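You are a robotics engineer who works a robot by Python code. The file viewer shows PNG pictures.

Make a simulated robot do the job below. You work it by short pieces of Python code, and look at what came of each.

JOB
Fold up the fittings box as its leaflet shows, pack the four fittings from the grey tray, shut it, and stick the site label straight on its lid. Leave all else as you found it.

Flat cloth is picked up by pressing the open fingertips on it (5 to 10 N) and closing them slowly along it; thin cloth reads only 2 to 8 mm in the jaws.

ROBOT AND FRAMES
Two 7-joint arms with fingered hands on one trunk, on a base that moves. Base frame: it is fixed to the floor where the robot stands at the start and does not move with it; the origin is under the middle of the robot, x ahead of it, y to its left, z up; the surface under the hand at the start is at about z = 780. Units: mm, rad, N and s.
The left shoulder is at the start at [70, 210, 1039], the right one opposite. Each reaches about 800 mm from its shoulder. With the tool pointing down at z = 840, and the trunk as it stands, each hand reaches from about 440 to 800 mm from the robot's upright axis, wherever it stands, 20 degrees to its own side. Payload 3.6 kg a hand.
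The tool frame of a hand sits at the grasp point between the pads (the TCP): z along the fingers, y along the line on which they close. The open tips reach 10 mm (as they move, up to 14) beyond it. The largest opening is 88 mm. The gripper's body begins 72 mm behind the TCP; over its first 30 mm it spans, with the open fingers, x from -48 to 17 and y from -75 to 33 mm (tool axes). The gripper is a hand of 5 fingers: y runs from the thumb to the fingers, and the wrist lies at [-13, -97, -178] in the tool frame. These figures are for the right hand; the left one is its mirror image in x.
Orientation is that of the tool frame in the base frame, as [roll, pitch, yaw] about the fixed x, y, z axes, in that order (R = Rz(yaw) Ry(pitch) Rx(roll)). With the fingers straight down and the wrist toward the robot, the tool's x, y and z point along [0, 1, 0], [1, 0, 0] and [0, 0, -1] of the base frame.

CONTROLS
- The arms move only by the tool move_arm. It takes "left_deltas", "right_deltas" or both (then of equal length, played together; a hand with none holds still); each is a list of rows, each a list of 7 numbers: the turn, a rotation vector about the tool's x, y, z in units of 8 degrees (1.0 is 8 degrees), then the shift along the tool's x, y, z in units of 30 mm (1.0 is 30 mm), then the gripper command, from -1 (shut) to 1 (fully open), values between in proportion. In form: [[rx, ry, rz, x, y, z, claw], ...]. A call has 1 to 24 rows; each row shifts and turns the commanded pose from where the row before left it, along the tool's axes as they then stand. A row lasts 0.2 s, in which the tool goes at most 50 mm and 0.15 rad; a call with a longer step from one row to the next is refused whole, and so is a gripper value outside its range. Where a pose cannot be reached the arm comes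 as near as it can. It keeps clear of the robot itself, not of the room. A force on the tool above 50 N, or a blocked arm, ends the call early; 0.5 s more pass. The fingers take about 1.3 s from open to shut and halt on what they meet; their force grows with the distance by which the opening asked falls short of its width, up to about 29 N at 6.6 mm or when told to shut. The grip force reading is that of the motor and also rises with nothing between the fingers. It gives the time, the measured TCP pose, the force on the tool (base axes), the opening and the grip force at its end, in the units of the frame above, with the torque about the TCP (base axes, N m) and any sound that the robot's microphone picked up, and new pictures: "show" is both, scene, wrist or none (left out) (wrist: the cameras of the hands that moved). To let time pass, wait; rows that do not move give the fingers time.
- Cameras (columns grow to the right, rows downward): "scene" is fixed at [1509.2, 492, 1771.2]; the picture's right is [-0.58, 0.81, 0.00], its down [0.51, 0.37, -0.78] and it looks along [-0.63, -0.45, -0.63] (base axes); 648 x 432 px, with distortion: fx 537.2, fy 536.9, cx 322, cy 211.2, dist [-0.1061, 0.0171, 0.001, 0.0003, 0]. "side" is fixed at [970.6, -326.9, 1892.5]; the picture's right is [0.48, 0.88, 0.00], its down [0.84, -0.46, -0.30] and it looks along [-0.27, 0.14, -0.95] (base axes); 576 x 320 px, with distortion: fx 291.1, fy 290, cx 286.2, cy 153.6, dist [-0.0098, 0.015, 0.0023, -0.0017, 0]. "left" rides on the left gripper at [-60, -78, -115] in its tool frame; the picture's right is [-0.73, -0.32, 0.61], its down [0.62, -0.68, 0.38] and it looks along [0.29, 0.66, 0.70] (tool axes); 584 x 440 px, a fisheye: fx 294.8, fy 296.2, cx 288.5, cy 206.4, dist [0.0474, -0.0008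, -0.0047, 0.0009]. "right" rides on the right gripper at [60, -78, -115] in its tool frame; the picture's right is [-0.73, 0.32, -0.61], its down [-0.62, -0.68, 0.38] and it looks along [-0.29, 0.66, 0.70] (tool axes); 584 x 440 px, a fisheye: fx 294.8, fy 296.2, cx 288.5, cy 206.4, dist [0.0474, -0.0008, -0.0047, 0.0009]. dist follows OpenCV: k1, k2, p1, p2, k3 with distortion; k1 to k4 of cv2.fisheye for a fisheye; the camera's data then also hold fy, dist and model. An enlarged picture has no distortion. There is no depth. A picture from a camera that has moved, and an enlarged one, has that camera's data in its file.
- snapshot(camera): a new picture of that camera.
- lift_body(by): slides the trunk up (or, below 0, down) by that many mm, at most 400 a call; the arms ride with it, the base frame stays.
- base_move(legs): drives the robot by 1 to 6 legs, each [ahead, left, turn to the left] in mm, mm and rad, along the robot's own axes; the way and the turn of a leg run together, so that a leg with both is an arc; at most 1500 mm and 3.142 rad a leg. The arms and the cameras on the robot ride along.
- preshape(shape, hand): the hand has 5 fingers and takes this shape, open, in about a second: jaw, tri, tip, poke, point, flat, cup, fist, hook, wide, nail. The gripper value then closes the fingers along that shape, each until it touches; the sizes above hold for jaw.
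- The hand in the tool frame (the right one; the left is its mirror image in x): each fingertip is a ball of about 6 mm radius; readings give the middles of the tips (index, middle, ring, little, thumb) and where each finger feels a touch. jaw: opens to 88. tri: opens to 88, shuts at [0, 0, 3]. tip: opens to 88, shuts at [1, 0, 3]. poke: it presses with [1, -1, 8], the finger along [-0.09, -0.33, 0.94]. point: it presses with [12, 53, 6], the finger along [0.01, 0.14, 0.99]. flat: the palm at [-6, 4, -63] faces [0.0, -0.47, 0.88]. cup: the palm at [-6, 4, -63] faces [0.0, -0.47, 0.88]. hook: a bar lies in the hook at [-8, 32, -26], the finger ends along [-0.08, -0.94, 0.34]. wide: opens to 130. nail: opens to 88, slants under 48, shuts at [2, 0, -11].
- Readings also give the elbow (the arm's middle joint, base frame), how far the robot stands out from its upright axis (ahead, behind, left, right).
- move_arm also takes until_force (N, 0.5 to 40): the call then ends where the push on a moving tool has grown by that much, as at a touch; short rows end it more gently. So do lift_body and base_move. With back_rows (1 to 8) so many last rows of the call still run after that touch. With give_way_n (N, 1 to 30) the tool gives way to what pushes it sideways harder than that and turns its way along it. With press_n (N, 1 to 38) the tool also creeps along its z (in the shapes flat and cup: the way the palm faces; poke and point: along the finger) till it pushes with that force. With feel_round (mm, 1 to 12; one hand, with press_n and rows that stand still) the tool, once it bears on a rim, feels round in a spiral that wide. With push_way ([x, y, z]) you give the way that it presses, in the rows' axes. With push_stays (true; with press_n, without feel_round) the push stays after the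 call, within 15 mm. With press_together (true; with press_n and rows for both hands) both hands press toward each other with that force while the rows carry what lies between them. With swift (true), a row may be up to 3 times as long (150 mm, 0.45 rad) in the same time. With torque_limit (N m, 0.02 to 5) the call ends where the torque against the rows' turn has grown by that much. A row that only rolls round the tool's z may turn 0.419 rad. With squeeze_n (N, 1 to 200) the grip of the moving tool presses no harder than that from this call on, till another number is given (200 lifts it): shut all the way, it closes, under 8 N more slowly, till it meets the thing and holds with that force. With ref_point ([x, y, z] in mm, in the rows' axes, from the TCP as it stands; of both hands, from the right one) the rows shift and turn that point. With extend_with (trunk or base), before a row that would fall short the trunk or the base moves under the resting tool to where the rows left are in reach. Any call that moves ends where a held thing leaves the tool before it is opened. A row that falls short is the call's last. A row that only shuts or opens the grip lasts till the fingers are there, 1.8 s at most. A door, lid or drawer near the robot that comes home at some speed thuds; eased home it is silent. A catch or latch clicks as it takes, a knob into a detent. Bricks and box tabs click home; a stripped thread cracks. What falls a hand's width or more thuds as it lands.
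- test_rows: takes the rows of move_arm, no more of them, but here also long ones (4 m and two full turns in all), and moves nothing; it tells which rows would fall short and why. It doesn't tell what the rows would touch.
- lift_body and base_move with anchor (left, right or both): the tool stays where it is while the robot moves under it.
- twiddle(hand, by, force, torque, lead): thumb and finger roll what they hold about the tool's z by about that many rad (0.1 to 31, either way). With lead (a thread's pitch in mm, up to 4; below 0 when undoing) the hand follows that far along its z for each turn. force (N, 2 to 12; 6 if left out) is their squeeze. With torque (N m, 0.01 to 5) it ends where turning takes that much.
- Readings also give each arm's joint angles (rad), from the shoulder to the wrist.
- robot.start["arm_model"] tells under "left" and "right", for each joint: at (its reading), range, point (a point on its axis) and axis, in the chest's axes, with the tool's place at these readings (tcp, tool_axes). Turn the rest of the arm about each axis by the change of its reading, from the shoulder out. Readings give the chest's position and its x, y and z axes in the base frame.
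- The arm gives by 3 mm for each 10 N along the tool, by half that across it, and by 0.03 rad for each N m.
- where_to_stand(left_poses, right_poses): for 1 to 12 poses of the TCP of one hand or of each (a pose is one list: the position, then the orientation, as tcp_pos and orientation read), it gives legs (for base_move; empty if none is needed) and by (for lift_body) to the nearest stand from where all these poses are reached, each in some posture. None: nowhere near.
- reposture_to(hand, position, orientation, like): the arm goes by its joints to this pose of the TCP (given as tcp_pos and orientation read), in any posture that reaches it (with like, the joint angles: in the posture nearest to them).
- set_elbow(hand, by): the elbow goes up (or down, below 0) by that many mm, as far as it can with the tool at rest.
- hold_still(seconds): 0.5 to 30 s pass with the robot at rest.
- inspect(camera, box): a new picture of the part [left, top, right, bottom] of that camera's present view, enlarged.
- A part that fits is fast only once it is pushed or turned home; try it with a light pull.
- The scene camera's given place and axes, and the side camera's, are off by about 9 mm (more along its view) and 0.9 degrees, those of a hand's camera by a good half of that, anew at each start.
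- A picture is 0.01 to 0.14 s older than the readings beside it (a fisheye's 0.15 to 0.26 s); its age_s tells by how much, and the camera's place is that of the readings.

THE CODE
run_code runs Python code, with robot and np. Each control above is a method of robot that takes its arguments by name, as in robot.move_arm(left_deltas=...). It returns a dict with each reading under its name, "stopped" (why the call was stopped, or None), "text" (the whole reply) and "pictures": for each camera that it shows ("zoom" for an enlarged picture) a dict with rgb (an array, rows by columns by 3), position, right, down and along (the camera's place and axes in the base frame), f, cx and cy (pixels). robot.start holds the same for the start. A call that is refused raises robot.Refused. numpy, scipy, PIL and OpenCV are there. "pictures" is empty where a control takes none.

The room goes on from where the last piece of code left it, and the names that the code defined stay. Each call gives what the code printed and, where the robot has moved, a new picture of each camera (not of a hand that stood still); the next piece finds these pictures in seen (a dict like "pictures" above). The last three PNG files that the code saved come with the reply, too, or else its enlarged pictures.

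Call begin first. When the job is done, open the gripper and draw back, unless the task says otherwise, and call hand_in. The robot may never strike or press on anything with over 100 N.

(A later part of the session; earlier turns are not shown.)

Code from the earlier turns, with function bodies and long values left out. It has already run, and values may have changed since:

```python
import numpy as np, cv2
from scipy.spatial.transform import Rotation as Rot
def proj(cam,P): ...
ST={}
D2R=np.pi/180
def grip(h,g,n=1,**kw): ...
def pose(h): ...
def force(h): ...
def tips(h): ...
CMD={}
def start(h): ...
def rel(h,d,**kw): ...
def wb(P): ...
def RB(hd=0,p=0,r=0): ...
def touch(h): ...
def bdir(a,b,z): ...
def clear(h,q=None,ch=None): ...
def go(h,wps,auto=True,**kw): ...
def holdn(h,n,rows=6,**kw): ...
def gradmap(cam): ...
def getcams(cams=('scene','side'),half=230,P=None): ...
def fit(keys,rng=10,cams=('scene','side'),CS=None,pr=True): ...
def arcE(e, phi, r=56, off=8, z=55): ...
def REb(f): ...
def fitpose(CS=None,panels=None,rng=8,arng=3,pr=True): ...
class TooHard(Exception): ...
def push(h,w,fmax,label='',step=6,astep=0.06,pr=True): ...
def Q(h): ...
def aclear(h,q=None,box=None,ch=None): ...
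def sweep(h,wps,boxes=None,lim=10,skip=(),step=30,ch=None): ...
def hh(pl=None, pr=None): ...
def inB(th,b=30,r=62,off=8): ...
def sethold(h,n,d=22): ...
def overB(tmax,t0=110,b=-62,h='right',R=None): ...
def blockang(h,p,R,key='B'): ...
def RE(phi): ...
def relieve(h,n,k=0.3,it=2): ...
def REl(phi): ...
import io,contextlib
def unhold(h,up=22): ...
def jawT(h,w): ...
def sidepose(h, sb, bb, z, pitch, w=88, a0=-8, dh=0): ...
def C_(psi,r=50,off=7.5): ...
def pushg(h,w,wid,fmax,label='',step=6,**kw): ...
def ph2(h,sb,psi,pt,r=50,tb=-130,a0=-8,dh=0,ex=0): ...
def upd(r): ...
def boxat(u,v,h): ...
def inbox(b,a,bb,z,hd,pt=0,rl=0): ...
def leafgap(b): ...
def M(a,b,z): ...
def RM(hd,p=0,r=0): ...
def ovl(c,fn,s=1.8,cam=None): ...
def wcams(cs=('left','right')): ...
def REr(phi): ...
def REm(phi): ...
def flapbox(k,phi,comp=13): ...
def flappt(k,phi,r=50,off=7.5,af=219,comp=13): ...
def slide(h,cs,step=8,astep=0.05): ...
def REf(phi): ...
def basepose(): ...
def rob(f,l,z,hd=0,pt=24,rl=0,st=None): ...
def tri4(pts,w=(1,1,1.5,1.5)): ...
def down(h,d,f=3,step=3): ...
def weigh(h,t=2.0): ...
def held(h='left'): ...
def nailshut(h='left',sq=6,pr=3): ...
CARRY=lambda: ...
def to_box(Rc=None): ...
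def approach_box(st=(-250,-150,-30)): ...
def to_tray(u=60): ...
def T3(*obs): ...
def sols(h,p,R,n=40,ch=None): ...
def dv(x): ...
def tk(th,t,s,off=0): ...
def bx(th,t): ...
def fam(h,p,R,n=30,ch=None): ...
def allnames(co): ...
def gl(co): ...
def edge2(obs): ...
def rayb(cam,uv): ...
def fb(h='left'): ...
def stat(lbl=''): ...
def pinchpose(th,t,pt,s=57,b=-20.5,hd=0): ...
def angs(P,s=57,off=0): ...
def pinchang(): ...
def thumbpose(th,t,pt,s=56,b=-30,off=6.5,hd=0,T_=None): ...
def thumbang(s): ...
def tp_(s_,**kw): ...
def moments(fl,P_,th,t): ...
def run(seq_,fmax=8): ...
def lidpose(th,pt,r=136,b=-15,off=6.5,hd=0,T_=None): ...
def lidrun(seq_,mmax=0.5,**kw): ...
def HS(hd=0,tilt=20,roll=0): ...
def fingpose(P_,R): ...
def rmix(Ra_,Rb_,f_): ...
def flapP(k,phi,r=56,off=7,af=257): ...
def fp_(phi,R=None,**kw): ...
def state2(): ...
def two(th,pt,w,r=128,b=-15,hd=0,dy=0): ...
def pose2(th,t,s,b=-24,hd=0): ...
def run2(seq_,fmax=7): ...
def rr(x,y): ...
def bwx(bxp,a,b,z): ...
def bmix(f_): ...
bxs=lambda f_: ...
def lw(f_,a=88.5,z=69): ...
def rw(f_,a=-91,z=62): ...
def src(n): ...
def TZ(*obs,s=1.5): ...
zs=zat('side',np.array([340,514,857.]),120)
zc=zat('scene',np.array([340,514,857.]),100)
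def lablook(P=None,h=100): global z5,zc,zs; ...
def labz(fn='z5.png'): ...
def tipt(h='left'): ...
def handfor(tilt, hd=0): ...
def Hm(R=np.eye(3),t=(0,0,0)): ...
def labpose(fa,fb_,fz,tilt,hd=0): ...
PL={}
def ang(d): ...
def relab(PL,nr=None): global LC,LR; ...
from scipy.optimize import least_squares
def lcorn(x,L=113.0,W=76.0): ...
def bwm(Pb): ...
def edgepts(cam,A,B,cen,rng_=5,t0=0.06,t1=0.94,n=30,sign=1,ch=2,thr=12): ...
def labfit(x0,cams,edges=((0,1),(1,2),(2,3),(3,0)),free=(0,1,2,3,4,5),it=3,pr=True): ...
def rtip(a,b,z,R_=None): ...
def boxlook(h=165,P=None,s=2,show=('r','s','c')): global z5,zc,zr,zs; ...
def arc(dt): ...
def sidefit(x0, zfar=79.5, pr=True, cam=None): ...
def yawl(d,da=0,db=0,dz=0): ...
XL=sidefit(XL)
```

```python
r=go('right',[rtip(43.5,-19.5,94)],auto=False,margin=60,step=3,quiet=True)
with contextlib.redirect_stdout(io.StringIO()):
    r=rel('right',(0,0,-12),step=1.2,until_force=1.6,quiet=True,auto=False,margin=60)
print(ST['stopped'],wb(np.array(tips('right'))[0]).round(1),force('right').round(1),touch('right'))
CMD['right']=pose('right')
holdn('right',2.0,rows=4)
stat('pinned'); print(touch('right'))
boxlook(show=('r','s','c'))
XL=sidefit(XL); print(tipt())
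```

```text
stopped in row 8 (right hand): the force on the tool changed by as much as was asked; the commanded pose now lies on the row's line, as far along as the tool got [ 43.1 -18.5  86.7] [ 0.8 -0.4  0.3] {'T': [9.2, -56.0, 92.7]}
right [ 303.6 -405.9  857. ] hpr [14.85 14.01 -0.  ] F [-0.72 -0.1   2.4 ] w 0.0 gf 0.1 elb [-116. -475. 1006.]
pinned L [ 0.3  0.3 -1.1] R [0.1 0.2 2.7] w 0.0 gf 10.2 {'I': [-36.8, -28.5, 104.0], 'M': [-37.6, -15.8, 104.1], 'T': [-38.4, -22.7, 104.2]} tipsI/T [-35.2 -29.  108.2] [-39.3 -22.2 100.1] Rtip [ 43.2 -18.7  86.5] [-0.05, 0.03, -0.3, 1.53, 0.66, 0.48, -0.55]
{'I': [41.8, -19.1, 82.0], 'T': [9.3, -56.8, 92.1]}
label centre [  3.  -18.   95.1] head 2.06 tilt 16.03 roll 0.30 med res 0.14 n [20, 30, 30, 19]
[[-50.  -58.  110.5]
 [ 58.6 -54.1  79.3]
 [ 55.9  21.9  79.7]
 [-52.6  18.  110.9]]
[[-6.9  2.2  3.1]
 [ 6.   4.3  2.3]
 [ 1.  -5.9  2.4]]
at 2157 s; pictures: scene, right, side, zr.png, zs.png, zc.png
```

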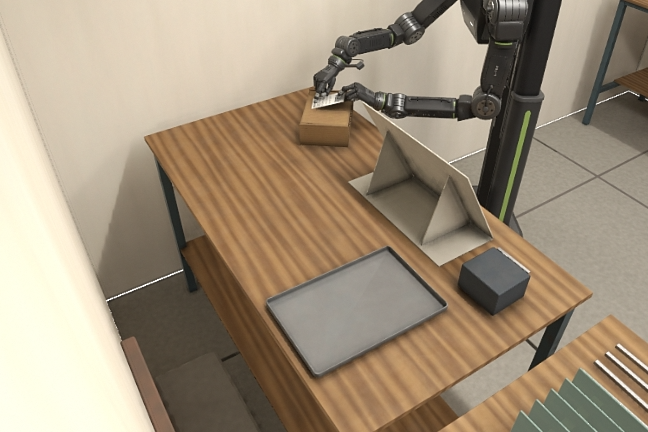

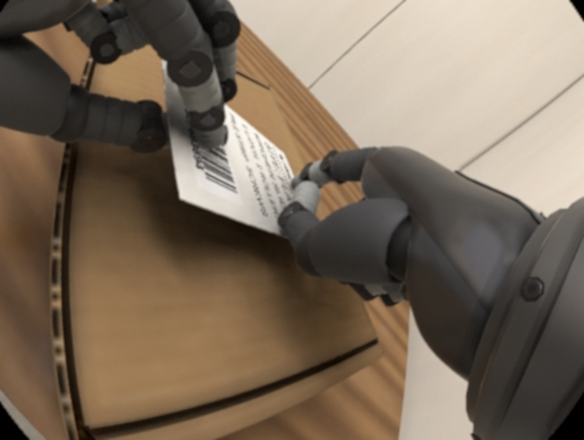

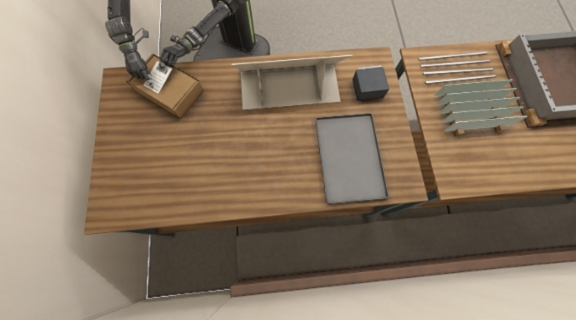

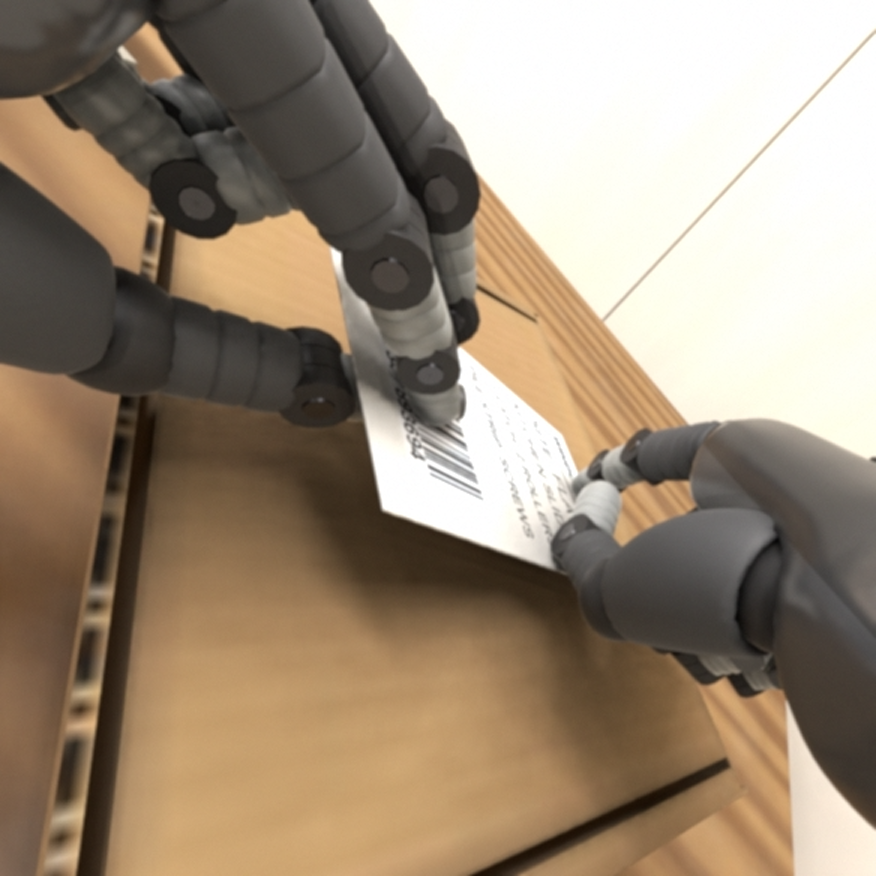

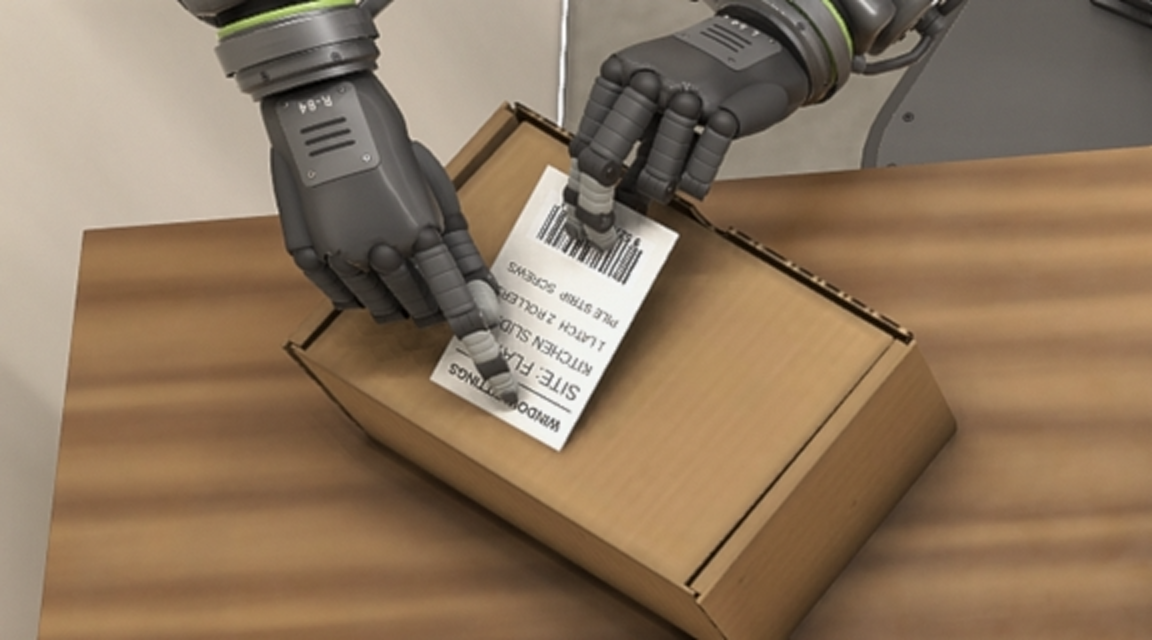

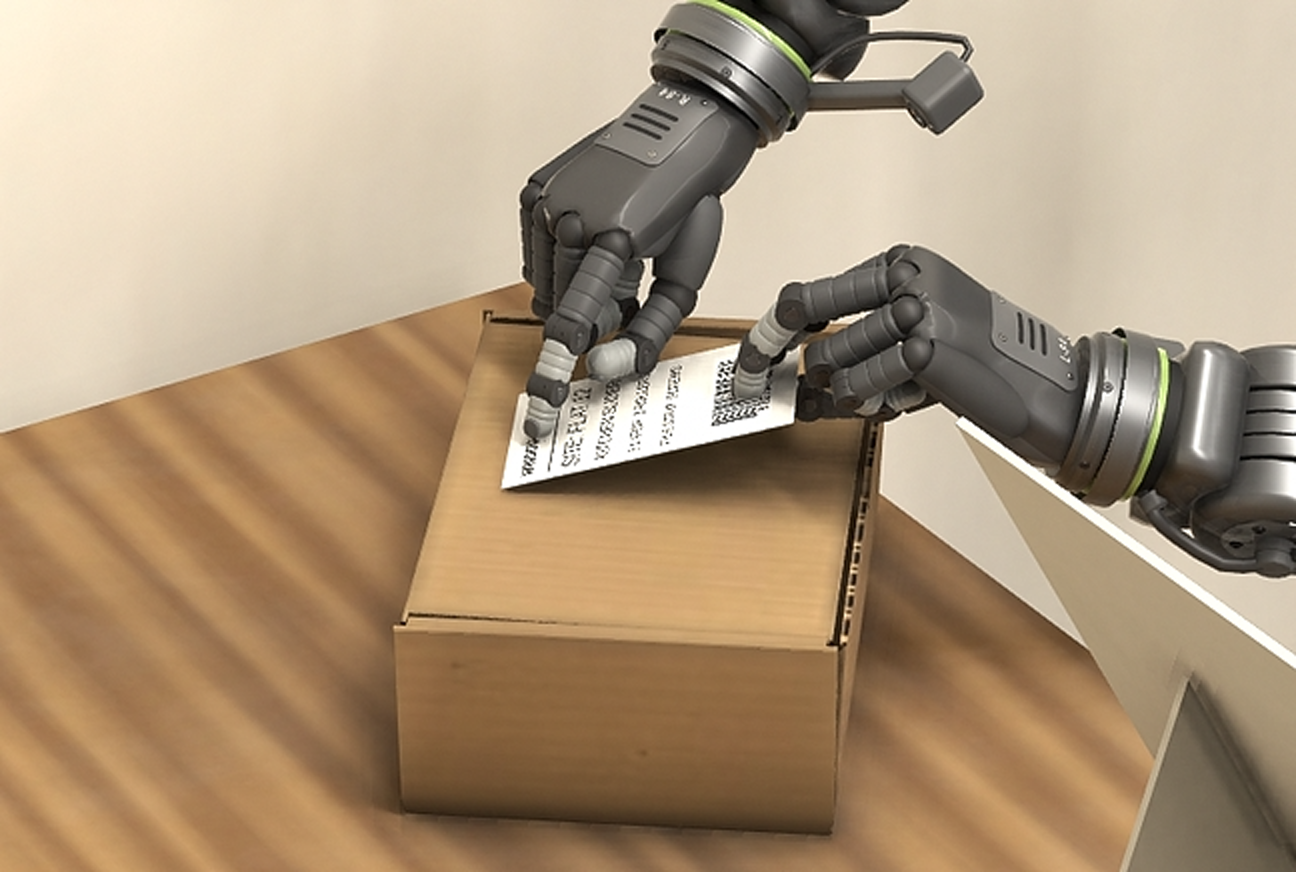

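```python
RP=RB(52,2,0)
tz=wb(np.array(tips('right'))[0])
CMD['right']=pose('right')
path=[rtip(tz[0],tz[1]-2.0*f_,tz[2],RB(52,14-12*f_,0)) for f_ in np.linspace(0.1,1,10)]
way=(RB(52,8,0).T@[0,0,-1.]).tolist()
r=go('right',path,auto=False,margin=60,step=30,press_n=2.0,push_way=way,push_stays=True)
CMD['right']=pose('right')
stat('pinned'); print(touch('right'),ST['right_joint angles'],clear('right'))
boxlook(show=('r','s','c'))
XL=sidefit(XL); print(tipt())
```

```text
right [ 302.44 -407.5   865.1 ] hpr [14.61  2.67  0.17] F [1.52 0.01 3.9 ] w 0.0 gf 0.0 elb [ -88. -472. 1032.]
   err [ 0.87  0.98 -4.68] ang 0.7
pinned L [-0.1 -0.1 -0.3] R [0.9 0.8 4.1] w 0.0 gf 10.5 {'I': [-35.2, -29.4, 103.8], 'M': [-36.7, -15.6, 104.4], 'T': [-37.9, -22.5, 104.3]} tipsI/T [-35.2 -29.1 108.4] [-39.7 -24.4 100.3] Rtip [ 45.3 -18.9  86.1] [-0.05, 0.03, -0.3, 1.53, 0.66, 0.48, -0.55]
{'I': [45.7, -18.0, 81.8]} [0.81, 0.012, -0.787, 1.068, 0.641, -0.997, -0.141] {'leaf': 341, 'wall': 178, 'table': 168}
label centre [  3.1 -18.   95.6] head 1.97 tilt 16.51 roll -0.63 med res 0.16 n [20, 30, 30, 20]
[[-49.6 -57.8 112. ]
 [ 58.6 -54.1  79.9]
 [ 55.8  21.8  79.1]
 [-52.5  18.1 111.2]]
[[-6.9  2.2  3.1]
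 [ 6.   4.3  2.3]
 [-1.  -6.3  2. ]]
at 2161 s; pictures: scene, right, side, zr.png, zs.png, zc.png
```

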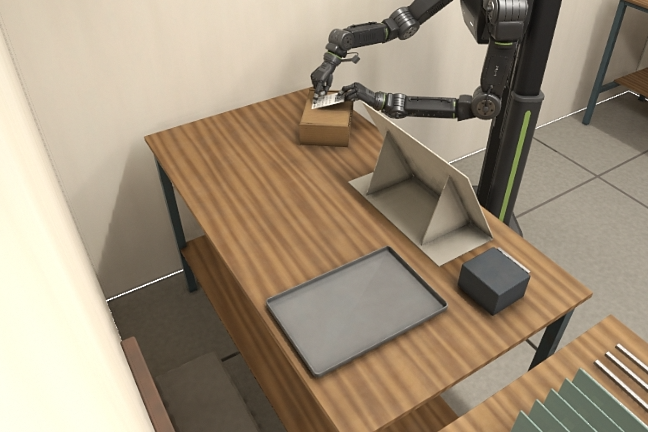

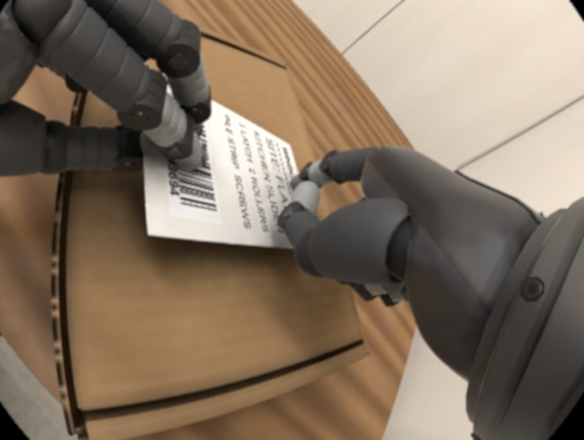

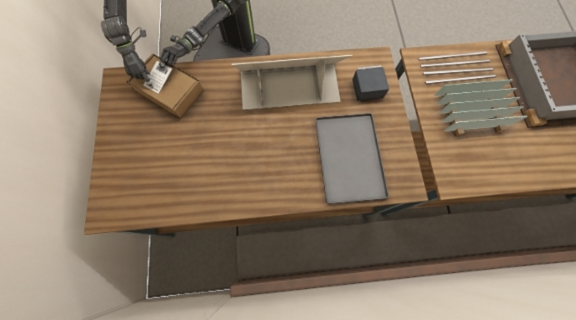

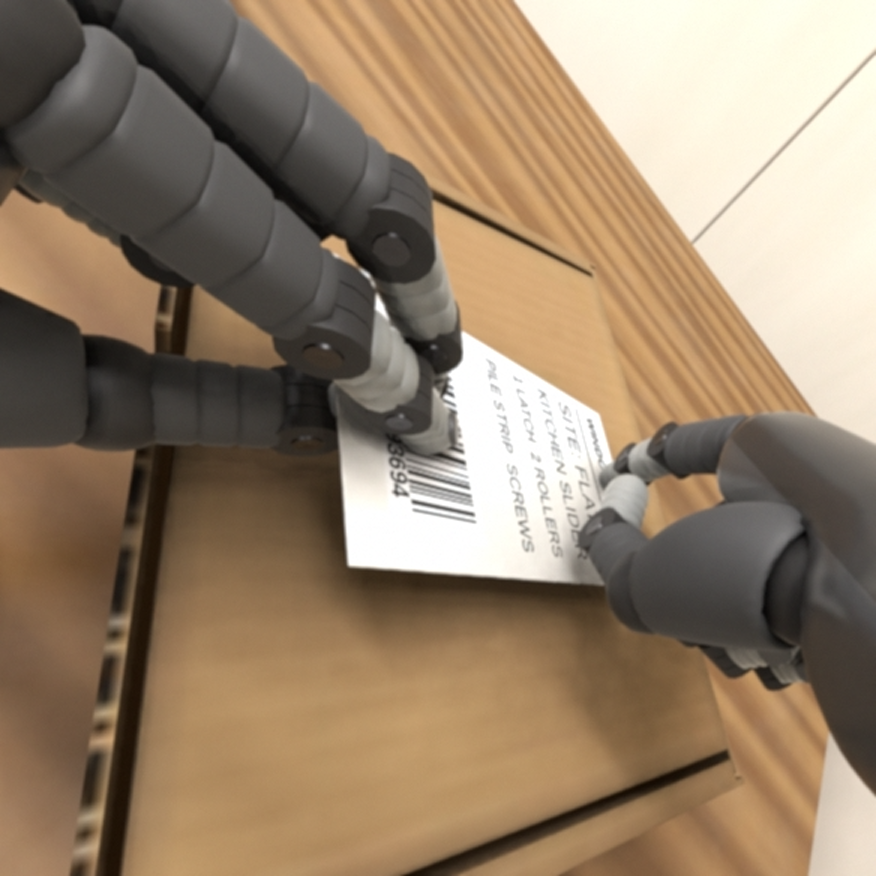

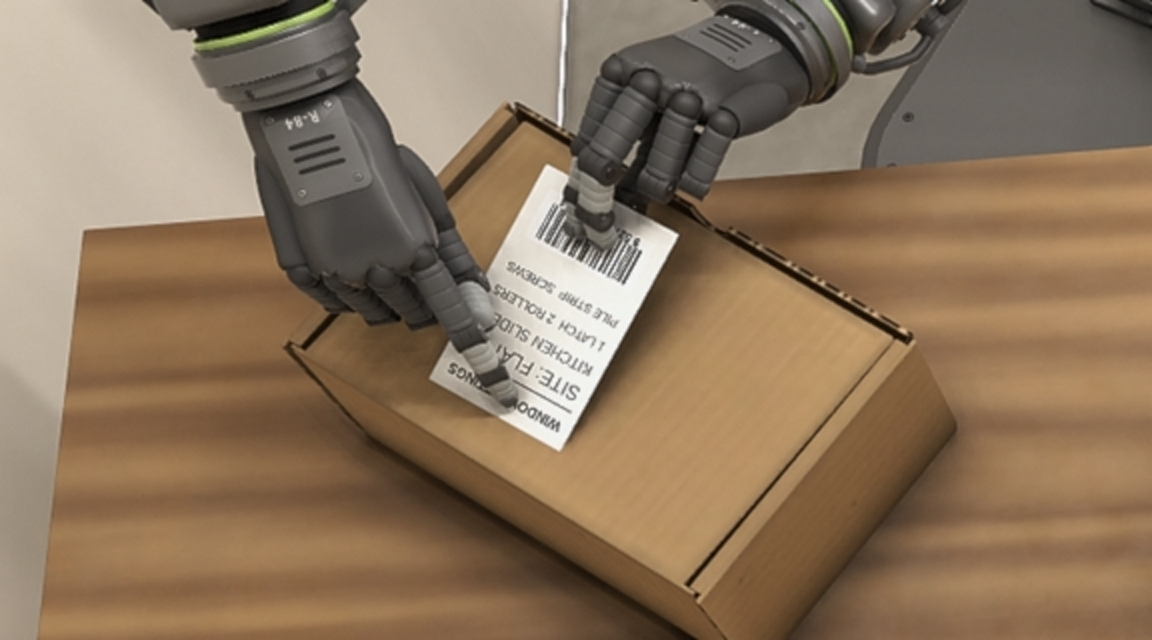

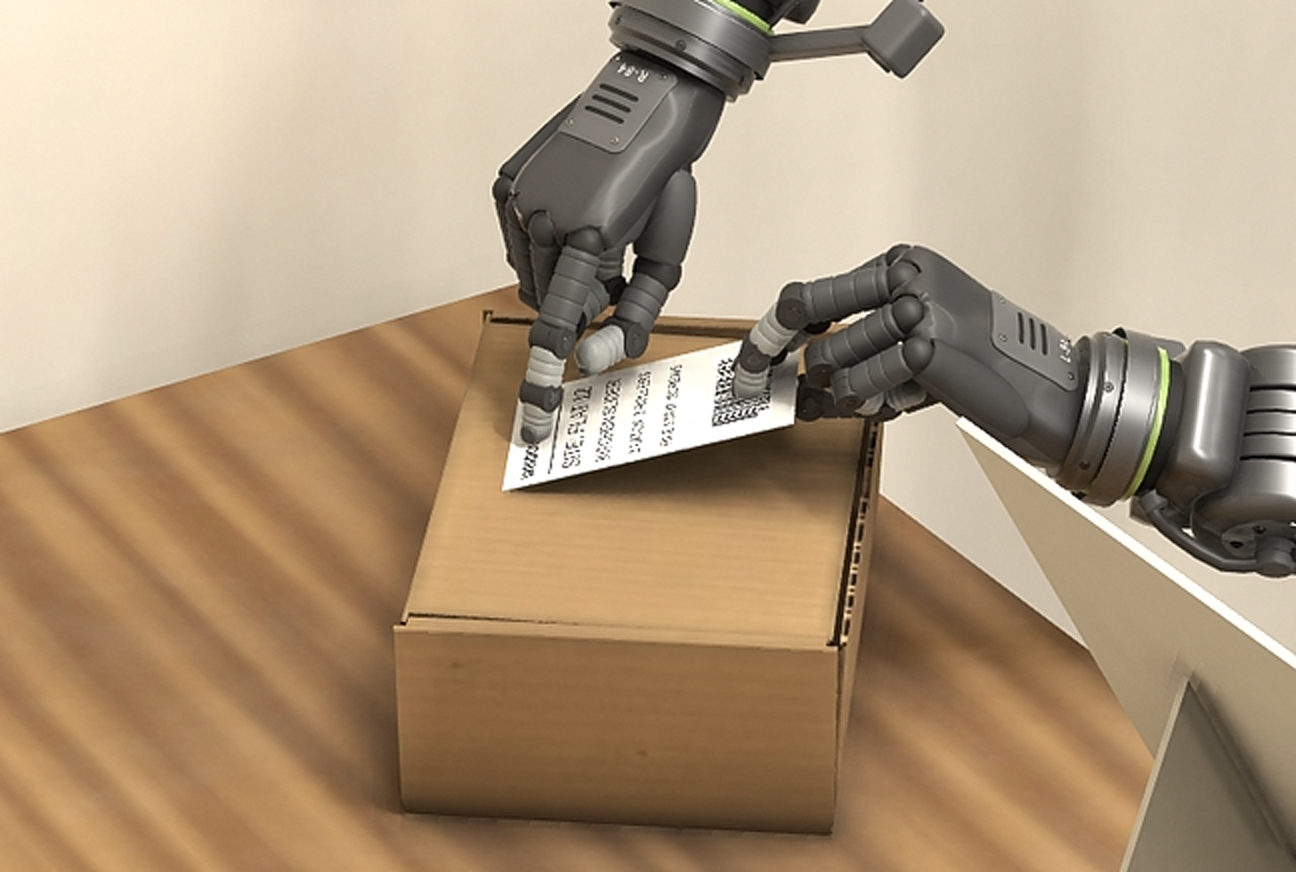

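```python
def rslide(da,db,n=1.6,k=5):
    p0,Rr=pose('right'); CMD['right']=(p0,Rr)
    path=[(p0+bdir(da,db,0)*f_,Rr) for f_ in np.linspace(1/k,1,k)]
    r=go('right',path,auto=False,margin=60,step=30,hold=1,press_n=n,push_way=(Rr.T@[0,0,-1.]).tolist(),push_stays=True)
    CMD['right']=pose('right')
rslide(-0.5,-3.6)
stat('slid'); print(touch('right'))
boxlook(show=('s',))
XL=sidefit(XL); print(tipt())
```

```text
right [ 301.46 -409.02  866.9 ] hpr [14.73  2.15 -0.06] F [1.45 0.42 2.  ] w 80.5 gf 0.1 elb [ -87. -472. 1034.]
slid L [-1.  -0.7  0.4] R [1.1 1.3 2.3] w 0.0 gf 10.2 {'I': [-36.4, -29.2, 105.1], 'M': [-37.4, -15.6, 105.9], 'T': [-38.9, -22.5, 105.7]} tipsI/T [-35.6 -29.2 109.4] [-40.1 -24.5 101.3] Rtip [ 44.2 -21.7  86.3] [-0.06, 0.03, -0.3, 1.53, 0.66, 0.48, -0.55]
{'I': [43.1, -21.2, 82.2]}
label centre [  3.1 -18.1  95.6] head 1.91 tilt 16.54 roll -0.62 med res 0.17 n [21, 30, 30, 20]
[[-49.6 -57.9 112.1]
 [ 58.6 -54.3  79.9]
 [ 55.9  21.7  79.1]
 [-52.4  18.1 111.3]]
[[-6.9  2.2  3.1]
 [ 6.   4.3  2.3]
 [-1.  -6.3  2. ]]
at 2163 s; pictures: scene, right, side, zs.png
```

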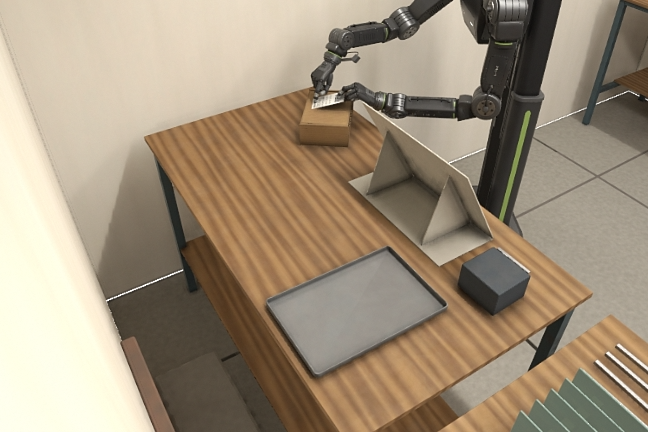

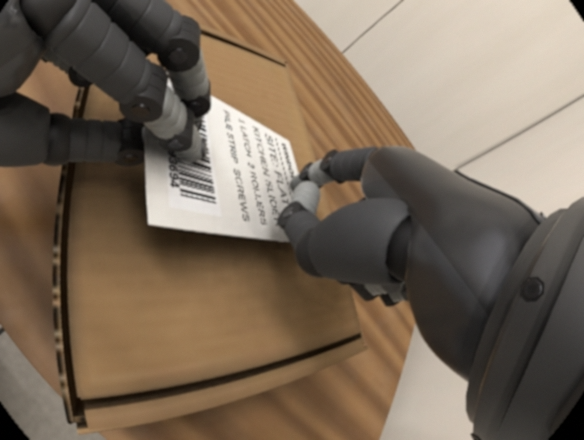

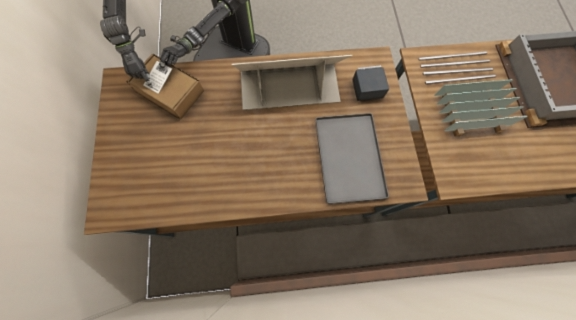

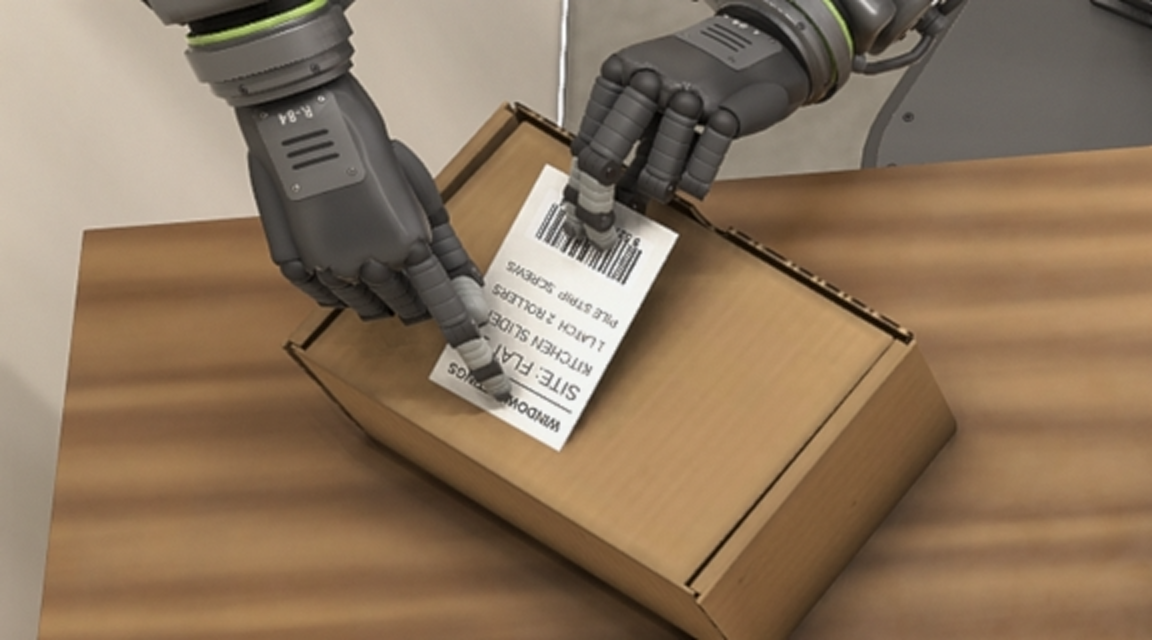

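```python
CMD['right']=pose('right')
r=go('right',[rtip(44,-22,92)],auto=False,margin=60,step=2,quiet=True)
boxlook(show=()); XL=sidefit(XL)
dy=-(XL[3]-0.2)-0.3
r=yawl(dy)
boxlook(show=('s',)); XL=sidefit(XL+[0,-1.5,0,dy,0,0]); print(tipt()); stat()
```

```text
label centre [  3.5 -18.4  95.2] head 2.21 tilt 16.11 roll -2.02 med res 0.12 n [23, 30, 30, 19]
[[-48.9 -58.4 112.1]
 [ 59.6 -54.2  80.8]
 [ 55.9  21.7  78.2]
 [-52.5  17.5 109.6]]
left [ 281.63 -334.64  888.8 ] hpr [-18.83  67.84 -17.08] F [0.07 0.58 0.5 ] w 0.0 gf 9.8 elb [-74.   2. 922.]
label centre [  3.4 -17.9  95.1] head 2.46 tilt 16.05 roll -1.99 med res 0.11 n [23, 30, 30, 20]
[[-48.9 -58.2 112. ]
 [ 59.6 -53.5  80.8]
 [ 55.6  22.3  78.2]
 [-52.9  17.7 109.5]]
[[-6.9  2.2  3.1]
 [ 8.1  4.4  1.3]
 [-1.  -6.3  2. ]]
 L [-0.  -0.1 -0.3] R [ 0.2 -0.1 -0.1] w 0.0 gf 10.1 {'I': [-36.7, -29.9, 104.9], 'M': [-38.1, -14.6, 103.8], 'T': [-39.4, -22.9, 104.5]} tipsI/T [-36.8 -29.3 107.8] [-41.1 -24.5  99.7] Rtip [ 43.5 -25.5  92.9] [-0.05, 0.07, -0.32, 1.53, 0.66, 0.47, -0.52]
at 2167 s; pictures: scene, right, side, zs.png
```

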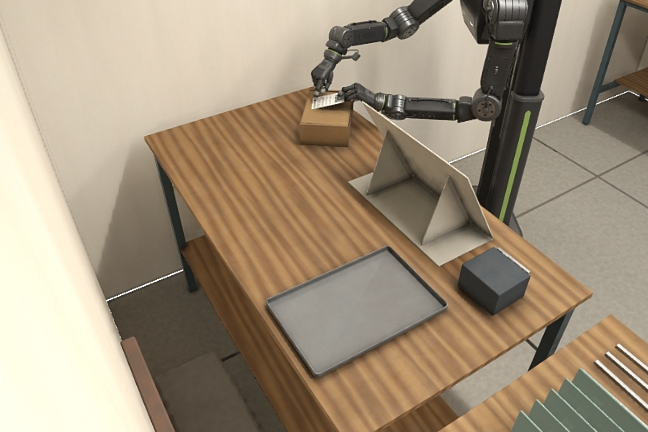

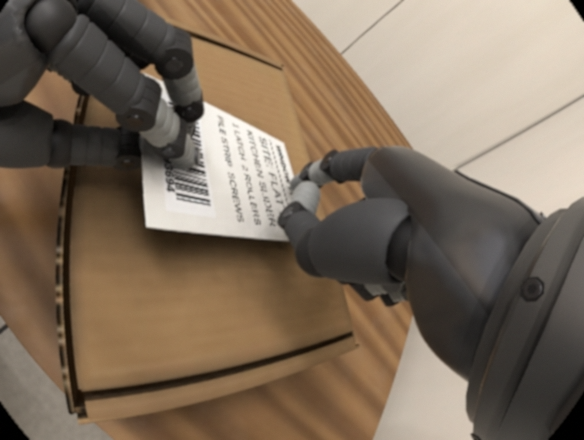

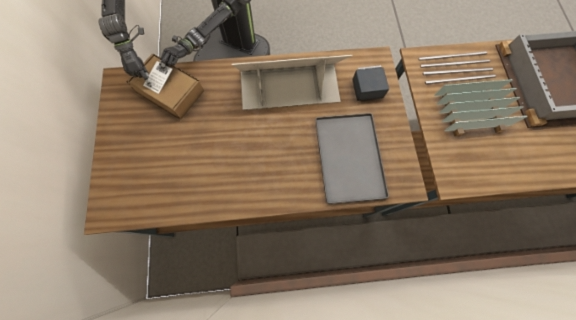

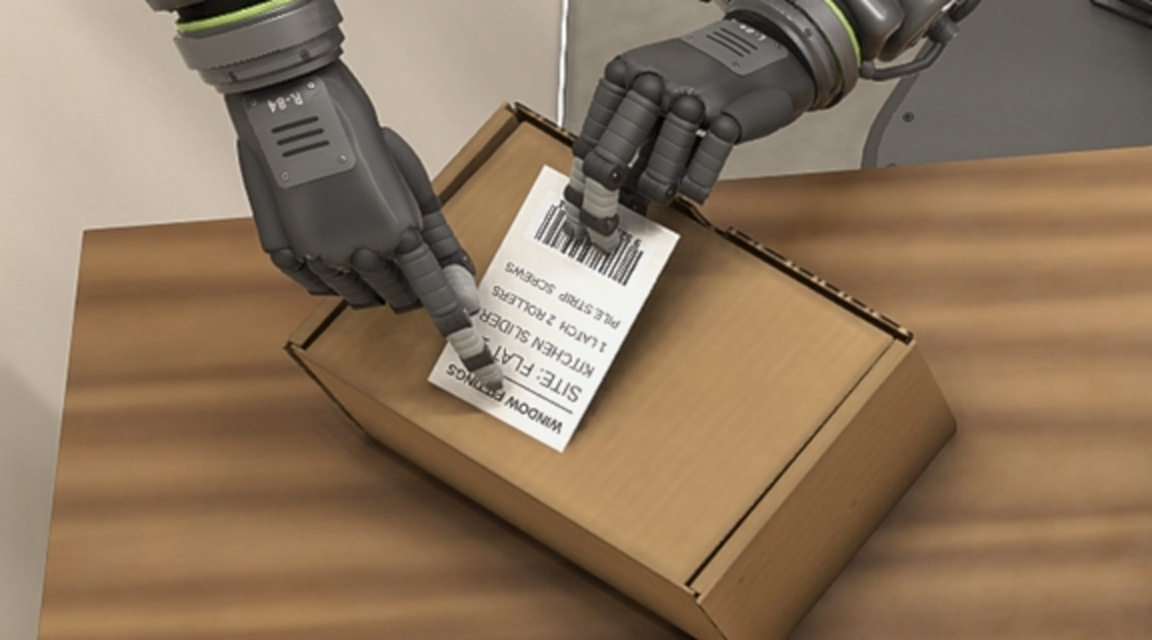

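```python
r=yawl(-2.3)
boxlook(show=('s',)); XL=sidefit(XL+[0,-1,0,-1,0,0]); print(tipt()); stat()
```

```text
left [ 280.37 -334.75  887.9 ] hpr [-21.12  67.84 -17.08] F [ 0.79 -0.31  0.6 ] w 0.0 gf 10.1 elb [-62.  12. 921.]
label centre [  2.7 -20.1  94.9] head -0.88 tilt 15.86 roll -0.50 med res 0.15 n [23, 30, 30, 19]
[[-52.1 -57.3 110.7]
 [ 56.6 -58.9  79.8]
 [ 57.6  17.1  79.2]
 [-51.1  18.7 110.1]]
[[-7.6  2.5  2.8]
 [ 7.4  4.1  3.4]
 [-1.  -6.3  2. ]]
 L [-0.   0.3  0.2] R [ 0.4 -0.3  0.4] w 0.0 gf 9.9 {'I': [-38.0, -30.5, 103.3], 'M': [-38.1, -15.8, 103.8], 'T': [-38.9, -24.1, 102.9]} tipsI/T [-37.1 -30.7 107.5] [-41.1 -25.1  99. ] Rtip [ 43.6 -25.4  92.9] [-0.04, 0.11, -0.34, 1.54, 0.66, 0.45, -0.48]
at 2169 s; pictures: scene, side, zs.png
```

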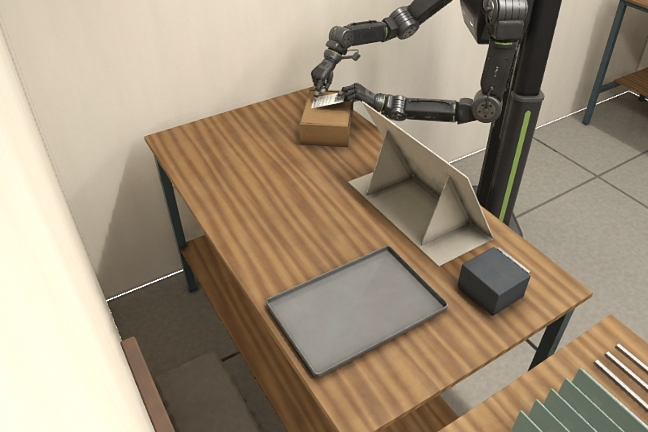

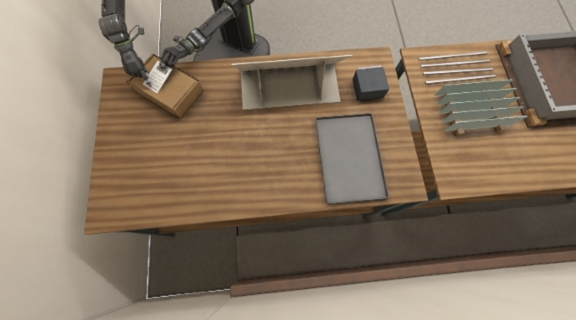

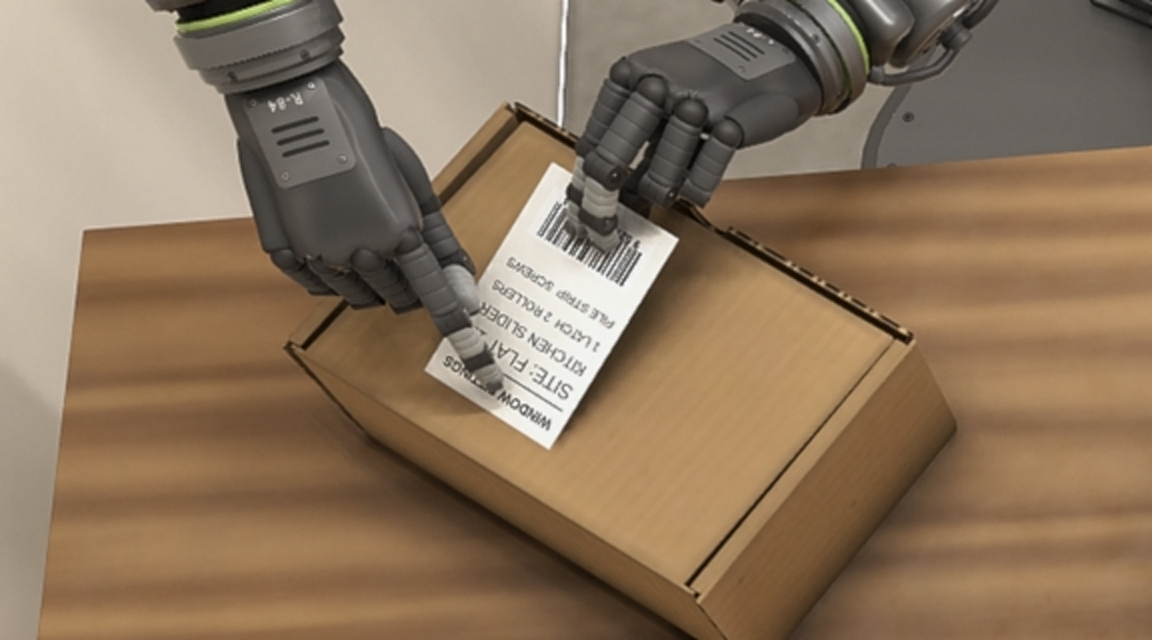

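```python
tz=wb(np.array(tips('right'))[0]); CMD['right']=pose('right')
r=rel('right',bdir(42-tz[0],-22-tz[1],0),step=2,quiet=True,auto=False,margin=60)
with contextlib.redirect_stdout(io.StringIO()):
    r=rel('right',(0,0,-10),step=1.0,until_force=1.4,quiet=True,auto=False,margin=60)
print(ST['stopped'],wb(np.array(tips('right'))[0]).round(1),force('right').round(1),touch('right'))
CMD['right']=pose('right')
holdn('right',2.0,rows=4)
stat('pinned'); print(touch('right'))
boxlook(show=('s',))
XL=sidefit(XL); print(tipt())
```

```text
stopped in row 8 (right hand): the force on the tool changed by as much as was asked; the commanded pose now lies on the row's line, as far along as the tool got [ 42.4 -19.7  87. ] [-0.9 -0.1  1.5] {'I': [41.0, -19.9, 82.4]}
right [ 299.05 -408.    866.3 ] hpr [14.79  2.1  -0.  ] F [0.27 0.12 1.4 ] w 80.5 gf 0.0 elb [ -91. -474. 1030.]
pinned L [-0.3 -0.1 -0.2] R [0.6 0.5 1.1] w 0.0 gf 9.8 {'I': [-37.6, -28.5, 102.7], 'M': [-38.5, -14.5, 103.7], 'T': [-40.5, -22.8, 103.4]} tipsI/T [-37.8 -29.8 107.3] [-41.  -23.6  97.7] Rtip [ 42.7 -20.6  85. ] [-0.04, 0.11, -0.34, 1.54, 0.66, 0.45, -0.48]
{'I': [41.1, -22.1, 81.3]}
label centre [  2.4 -20.   94.9] head -1.69 tilt 15.79 roll -0.49 med res 0.14 n [20, 30, 30, 19]
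[[-52.9 -56.4 110.6]
 [ 55.8 -59.6  79.8]
 [ 57.8  16.4  79.2]
 [-50.9  19.6 109.9]]
[[-6.4  2.1  2.5]
 [ 8.6  3.6  2.7]
 [ 0.8 -7.3  2.7]]
at 2175 s; pictures: scene, right, side, zs.png
```

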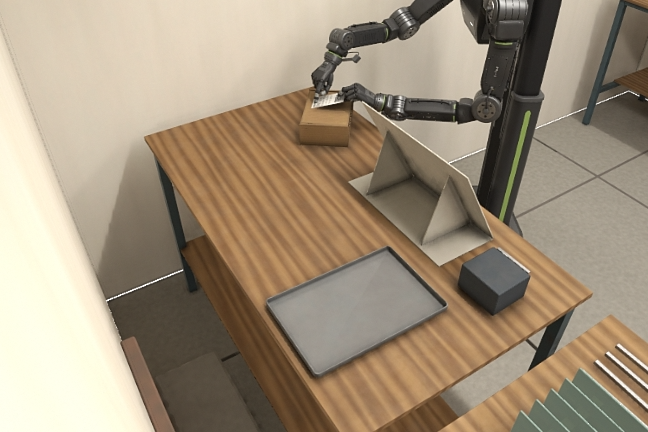

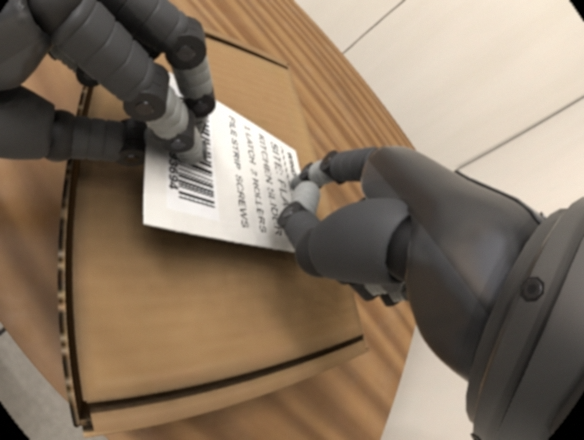

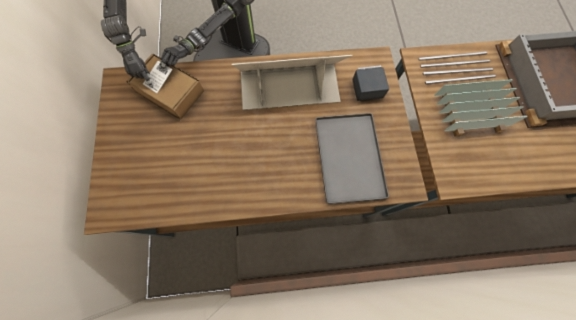

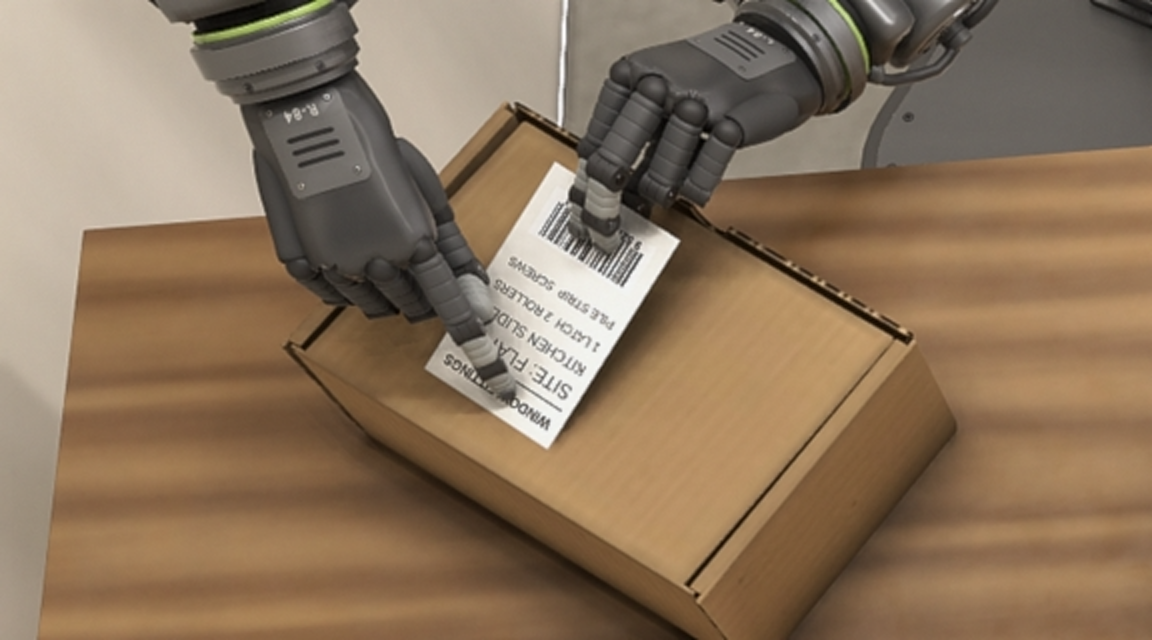

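```python
r=yawl(1.8,db=-2.9)
boxlook(show=('s',)); XL=sidefit(XL+[0,-1.5,0,1.5,0,0]); print(tipt()); stat(); print(touch('right'))
```

```text
left [ 279.94 -336.03  890.  ] hpr [-19.61  67.73 -17.  ] F [ 0.7   0.64 -0.8 ] w 0.0 gf 9.9 elb [-70.   2. 924.]
label centre [  2.2 -21.3  95.1] head -0.37 tilt 15.98 roll -0.54 med res 0.15 n [21, 30, 30, 19]
[[-52.2 -59.  111. ]
 [ 56.4 -59.7  79.8]
 [ 56.7  16.3  79.2]
 [-52.   17.  110.3]]
[[-8.2  1.7  2.8]
 [ 7.6  3.4  2. ]
 [ 0.8 -7.3  2.7]]
 L [ 0.3  0.2 -0.3] R [ 0.2 -0.2  2.1] w 0.0 gf 10.4 {'I': [-38.7, -32.2, 105.0], 'M': [-38.2, -15.9, 105.4], 'T': [-38.4, -24.4, 104.4]} tipsI/T [-36.7 -32.8 108.9] [-40.4 -24.9  99.6] Rtip [ 42.  -21.3  86.2] [-0.05, 0.08, -0.32, 1.54, 0.66, 0.46, -0.51]
{'I': [41.1, -20.2, 82.1]}
at 2177 s; pictures: scene, right, side, zs.png
```

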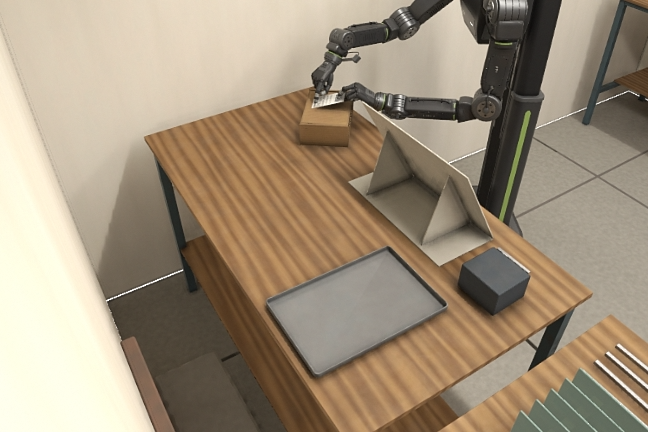

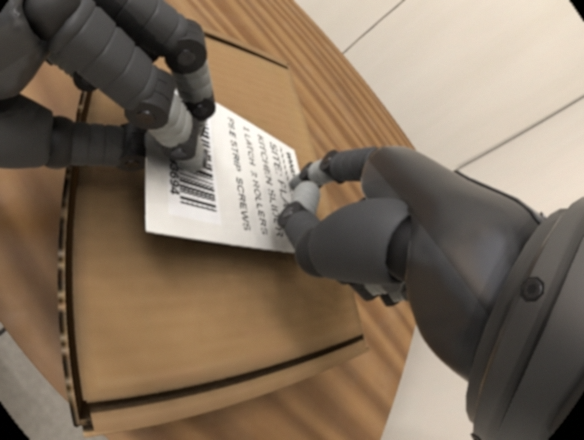

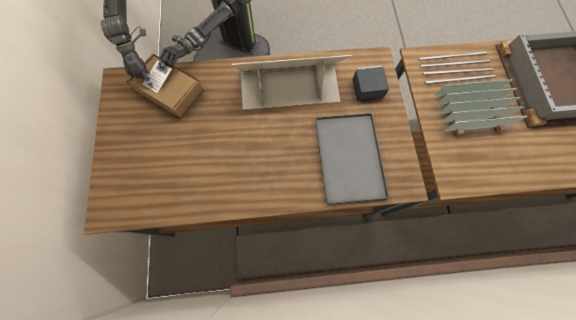

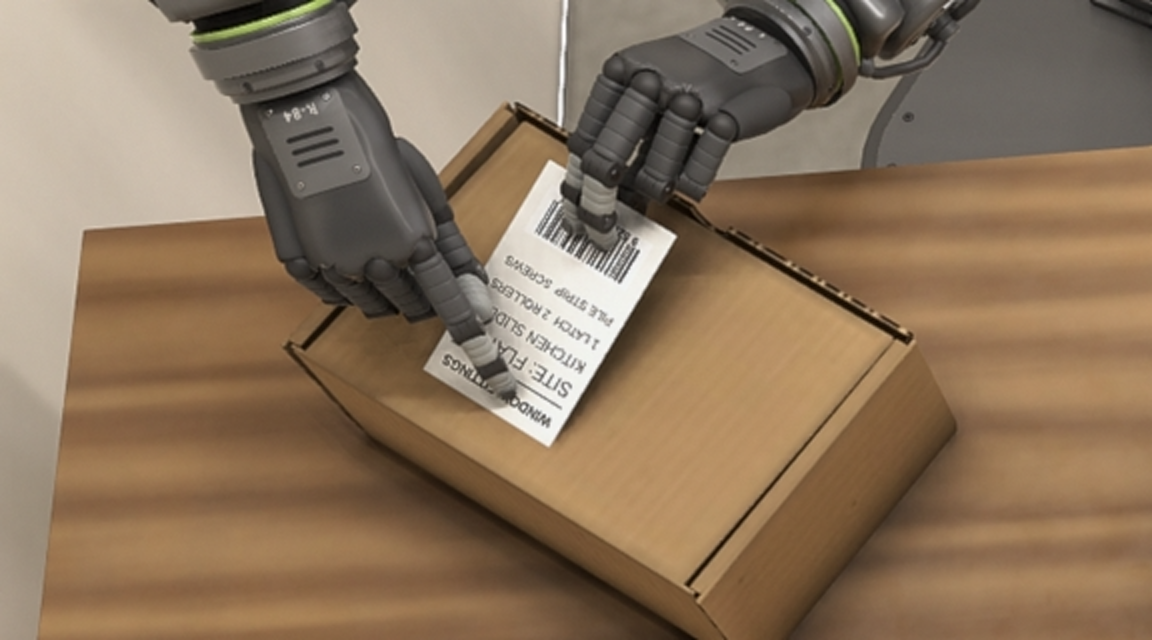

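```python
r=yawl(0.4,db=-0.7)
grip('left',-0.795,n=4)
stat('opened'); print(touch('right'),tipt(),ST['stopped'])
boxlook(show=('r','s','c')); XL=sidefit(XL)
```

```text
left [ 279.6  -335.74  889.5 ] hpr [-18.93  67.79 -17.04] F [-0.15  0.59  0.3 ] w 0.0 gf 10.0 elb [-74.  -2. 923.]
opened L [-0.3 -0.3 -0.4] R [ 0.2 -0.1  2.3] w 4.2 gf 0.1 {'T': [-40.5, -23.7, 100.6]} tipsI/T [-34.9 -29.2 110.7] [-42.6 -24.6  94.4] Rtip [ 41.7 -19.5  86.6] [-0.05, 0.06, -0.32, 1.53, 0.66, 0.46, -0.52]
{'I': [41.9, -20.9, 82.3]} [[ -5.3   4.7   3.6]
 [  8.1   7.7   1.3]
 [  1.4 -12.6   2.3]] None
label centre [  1.2 -21.9  93.6] head 0.21 tilt 14.47 roll -0.60 med res 0.13 n [21, 30, 30, 21]
[[-53.3 -60.1 108.1]
 [ 56.1 -59.7  79.9]
 [ 55.7  16.3  79.1]
 [-53.7  15.9 107.4]]
at 2185 s; pictures: scene, right, left, side, zr.png, zs.png, zc.png
```

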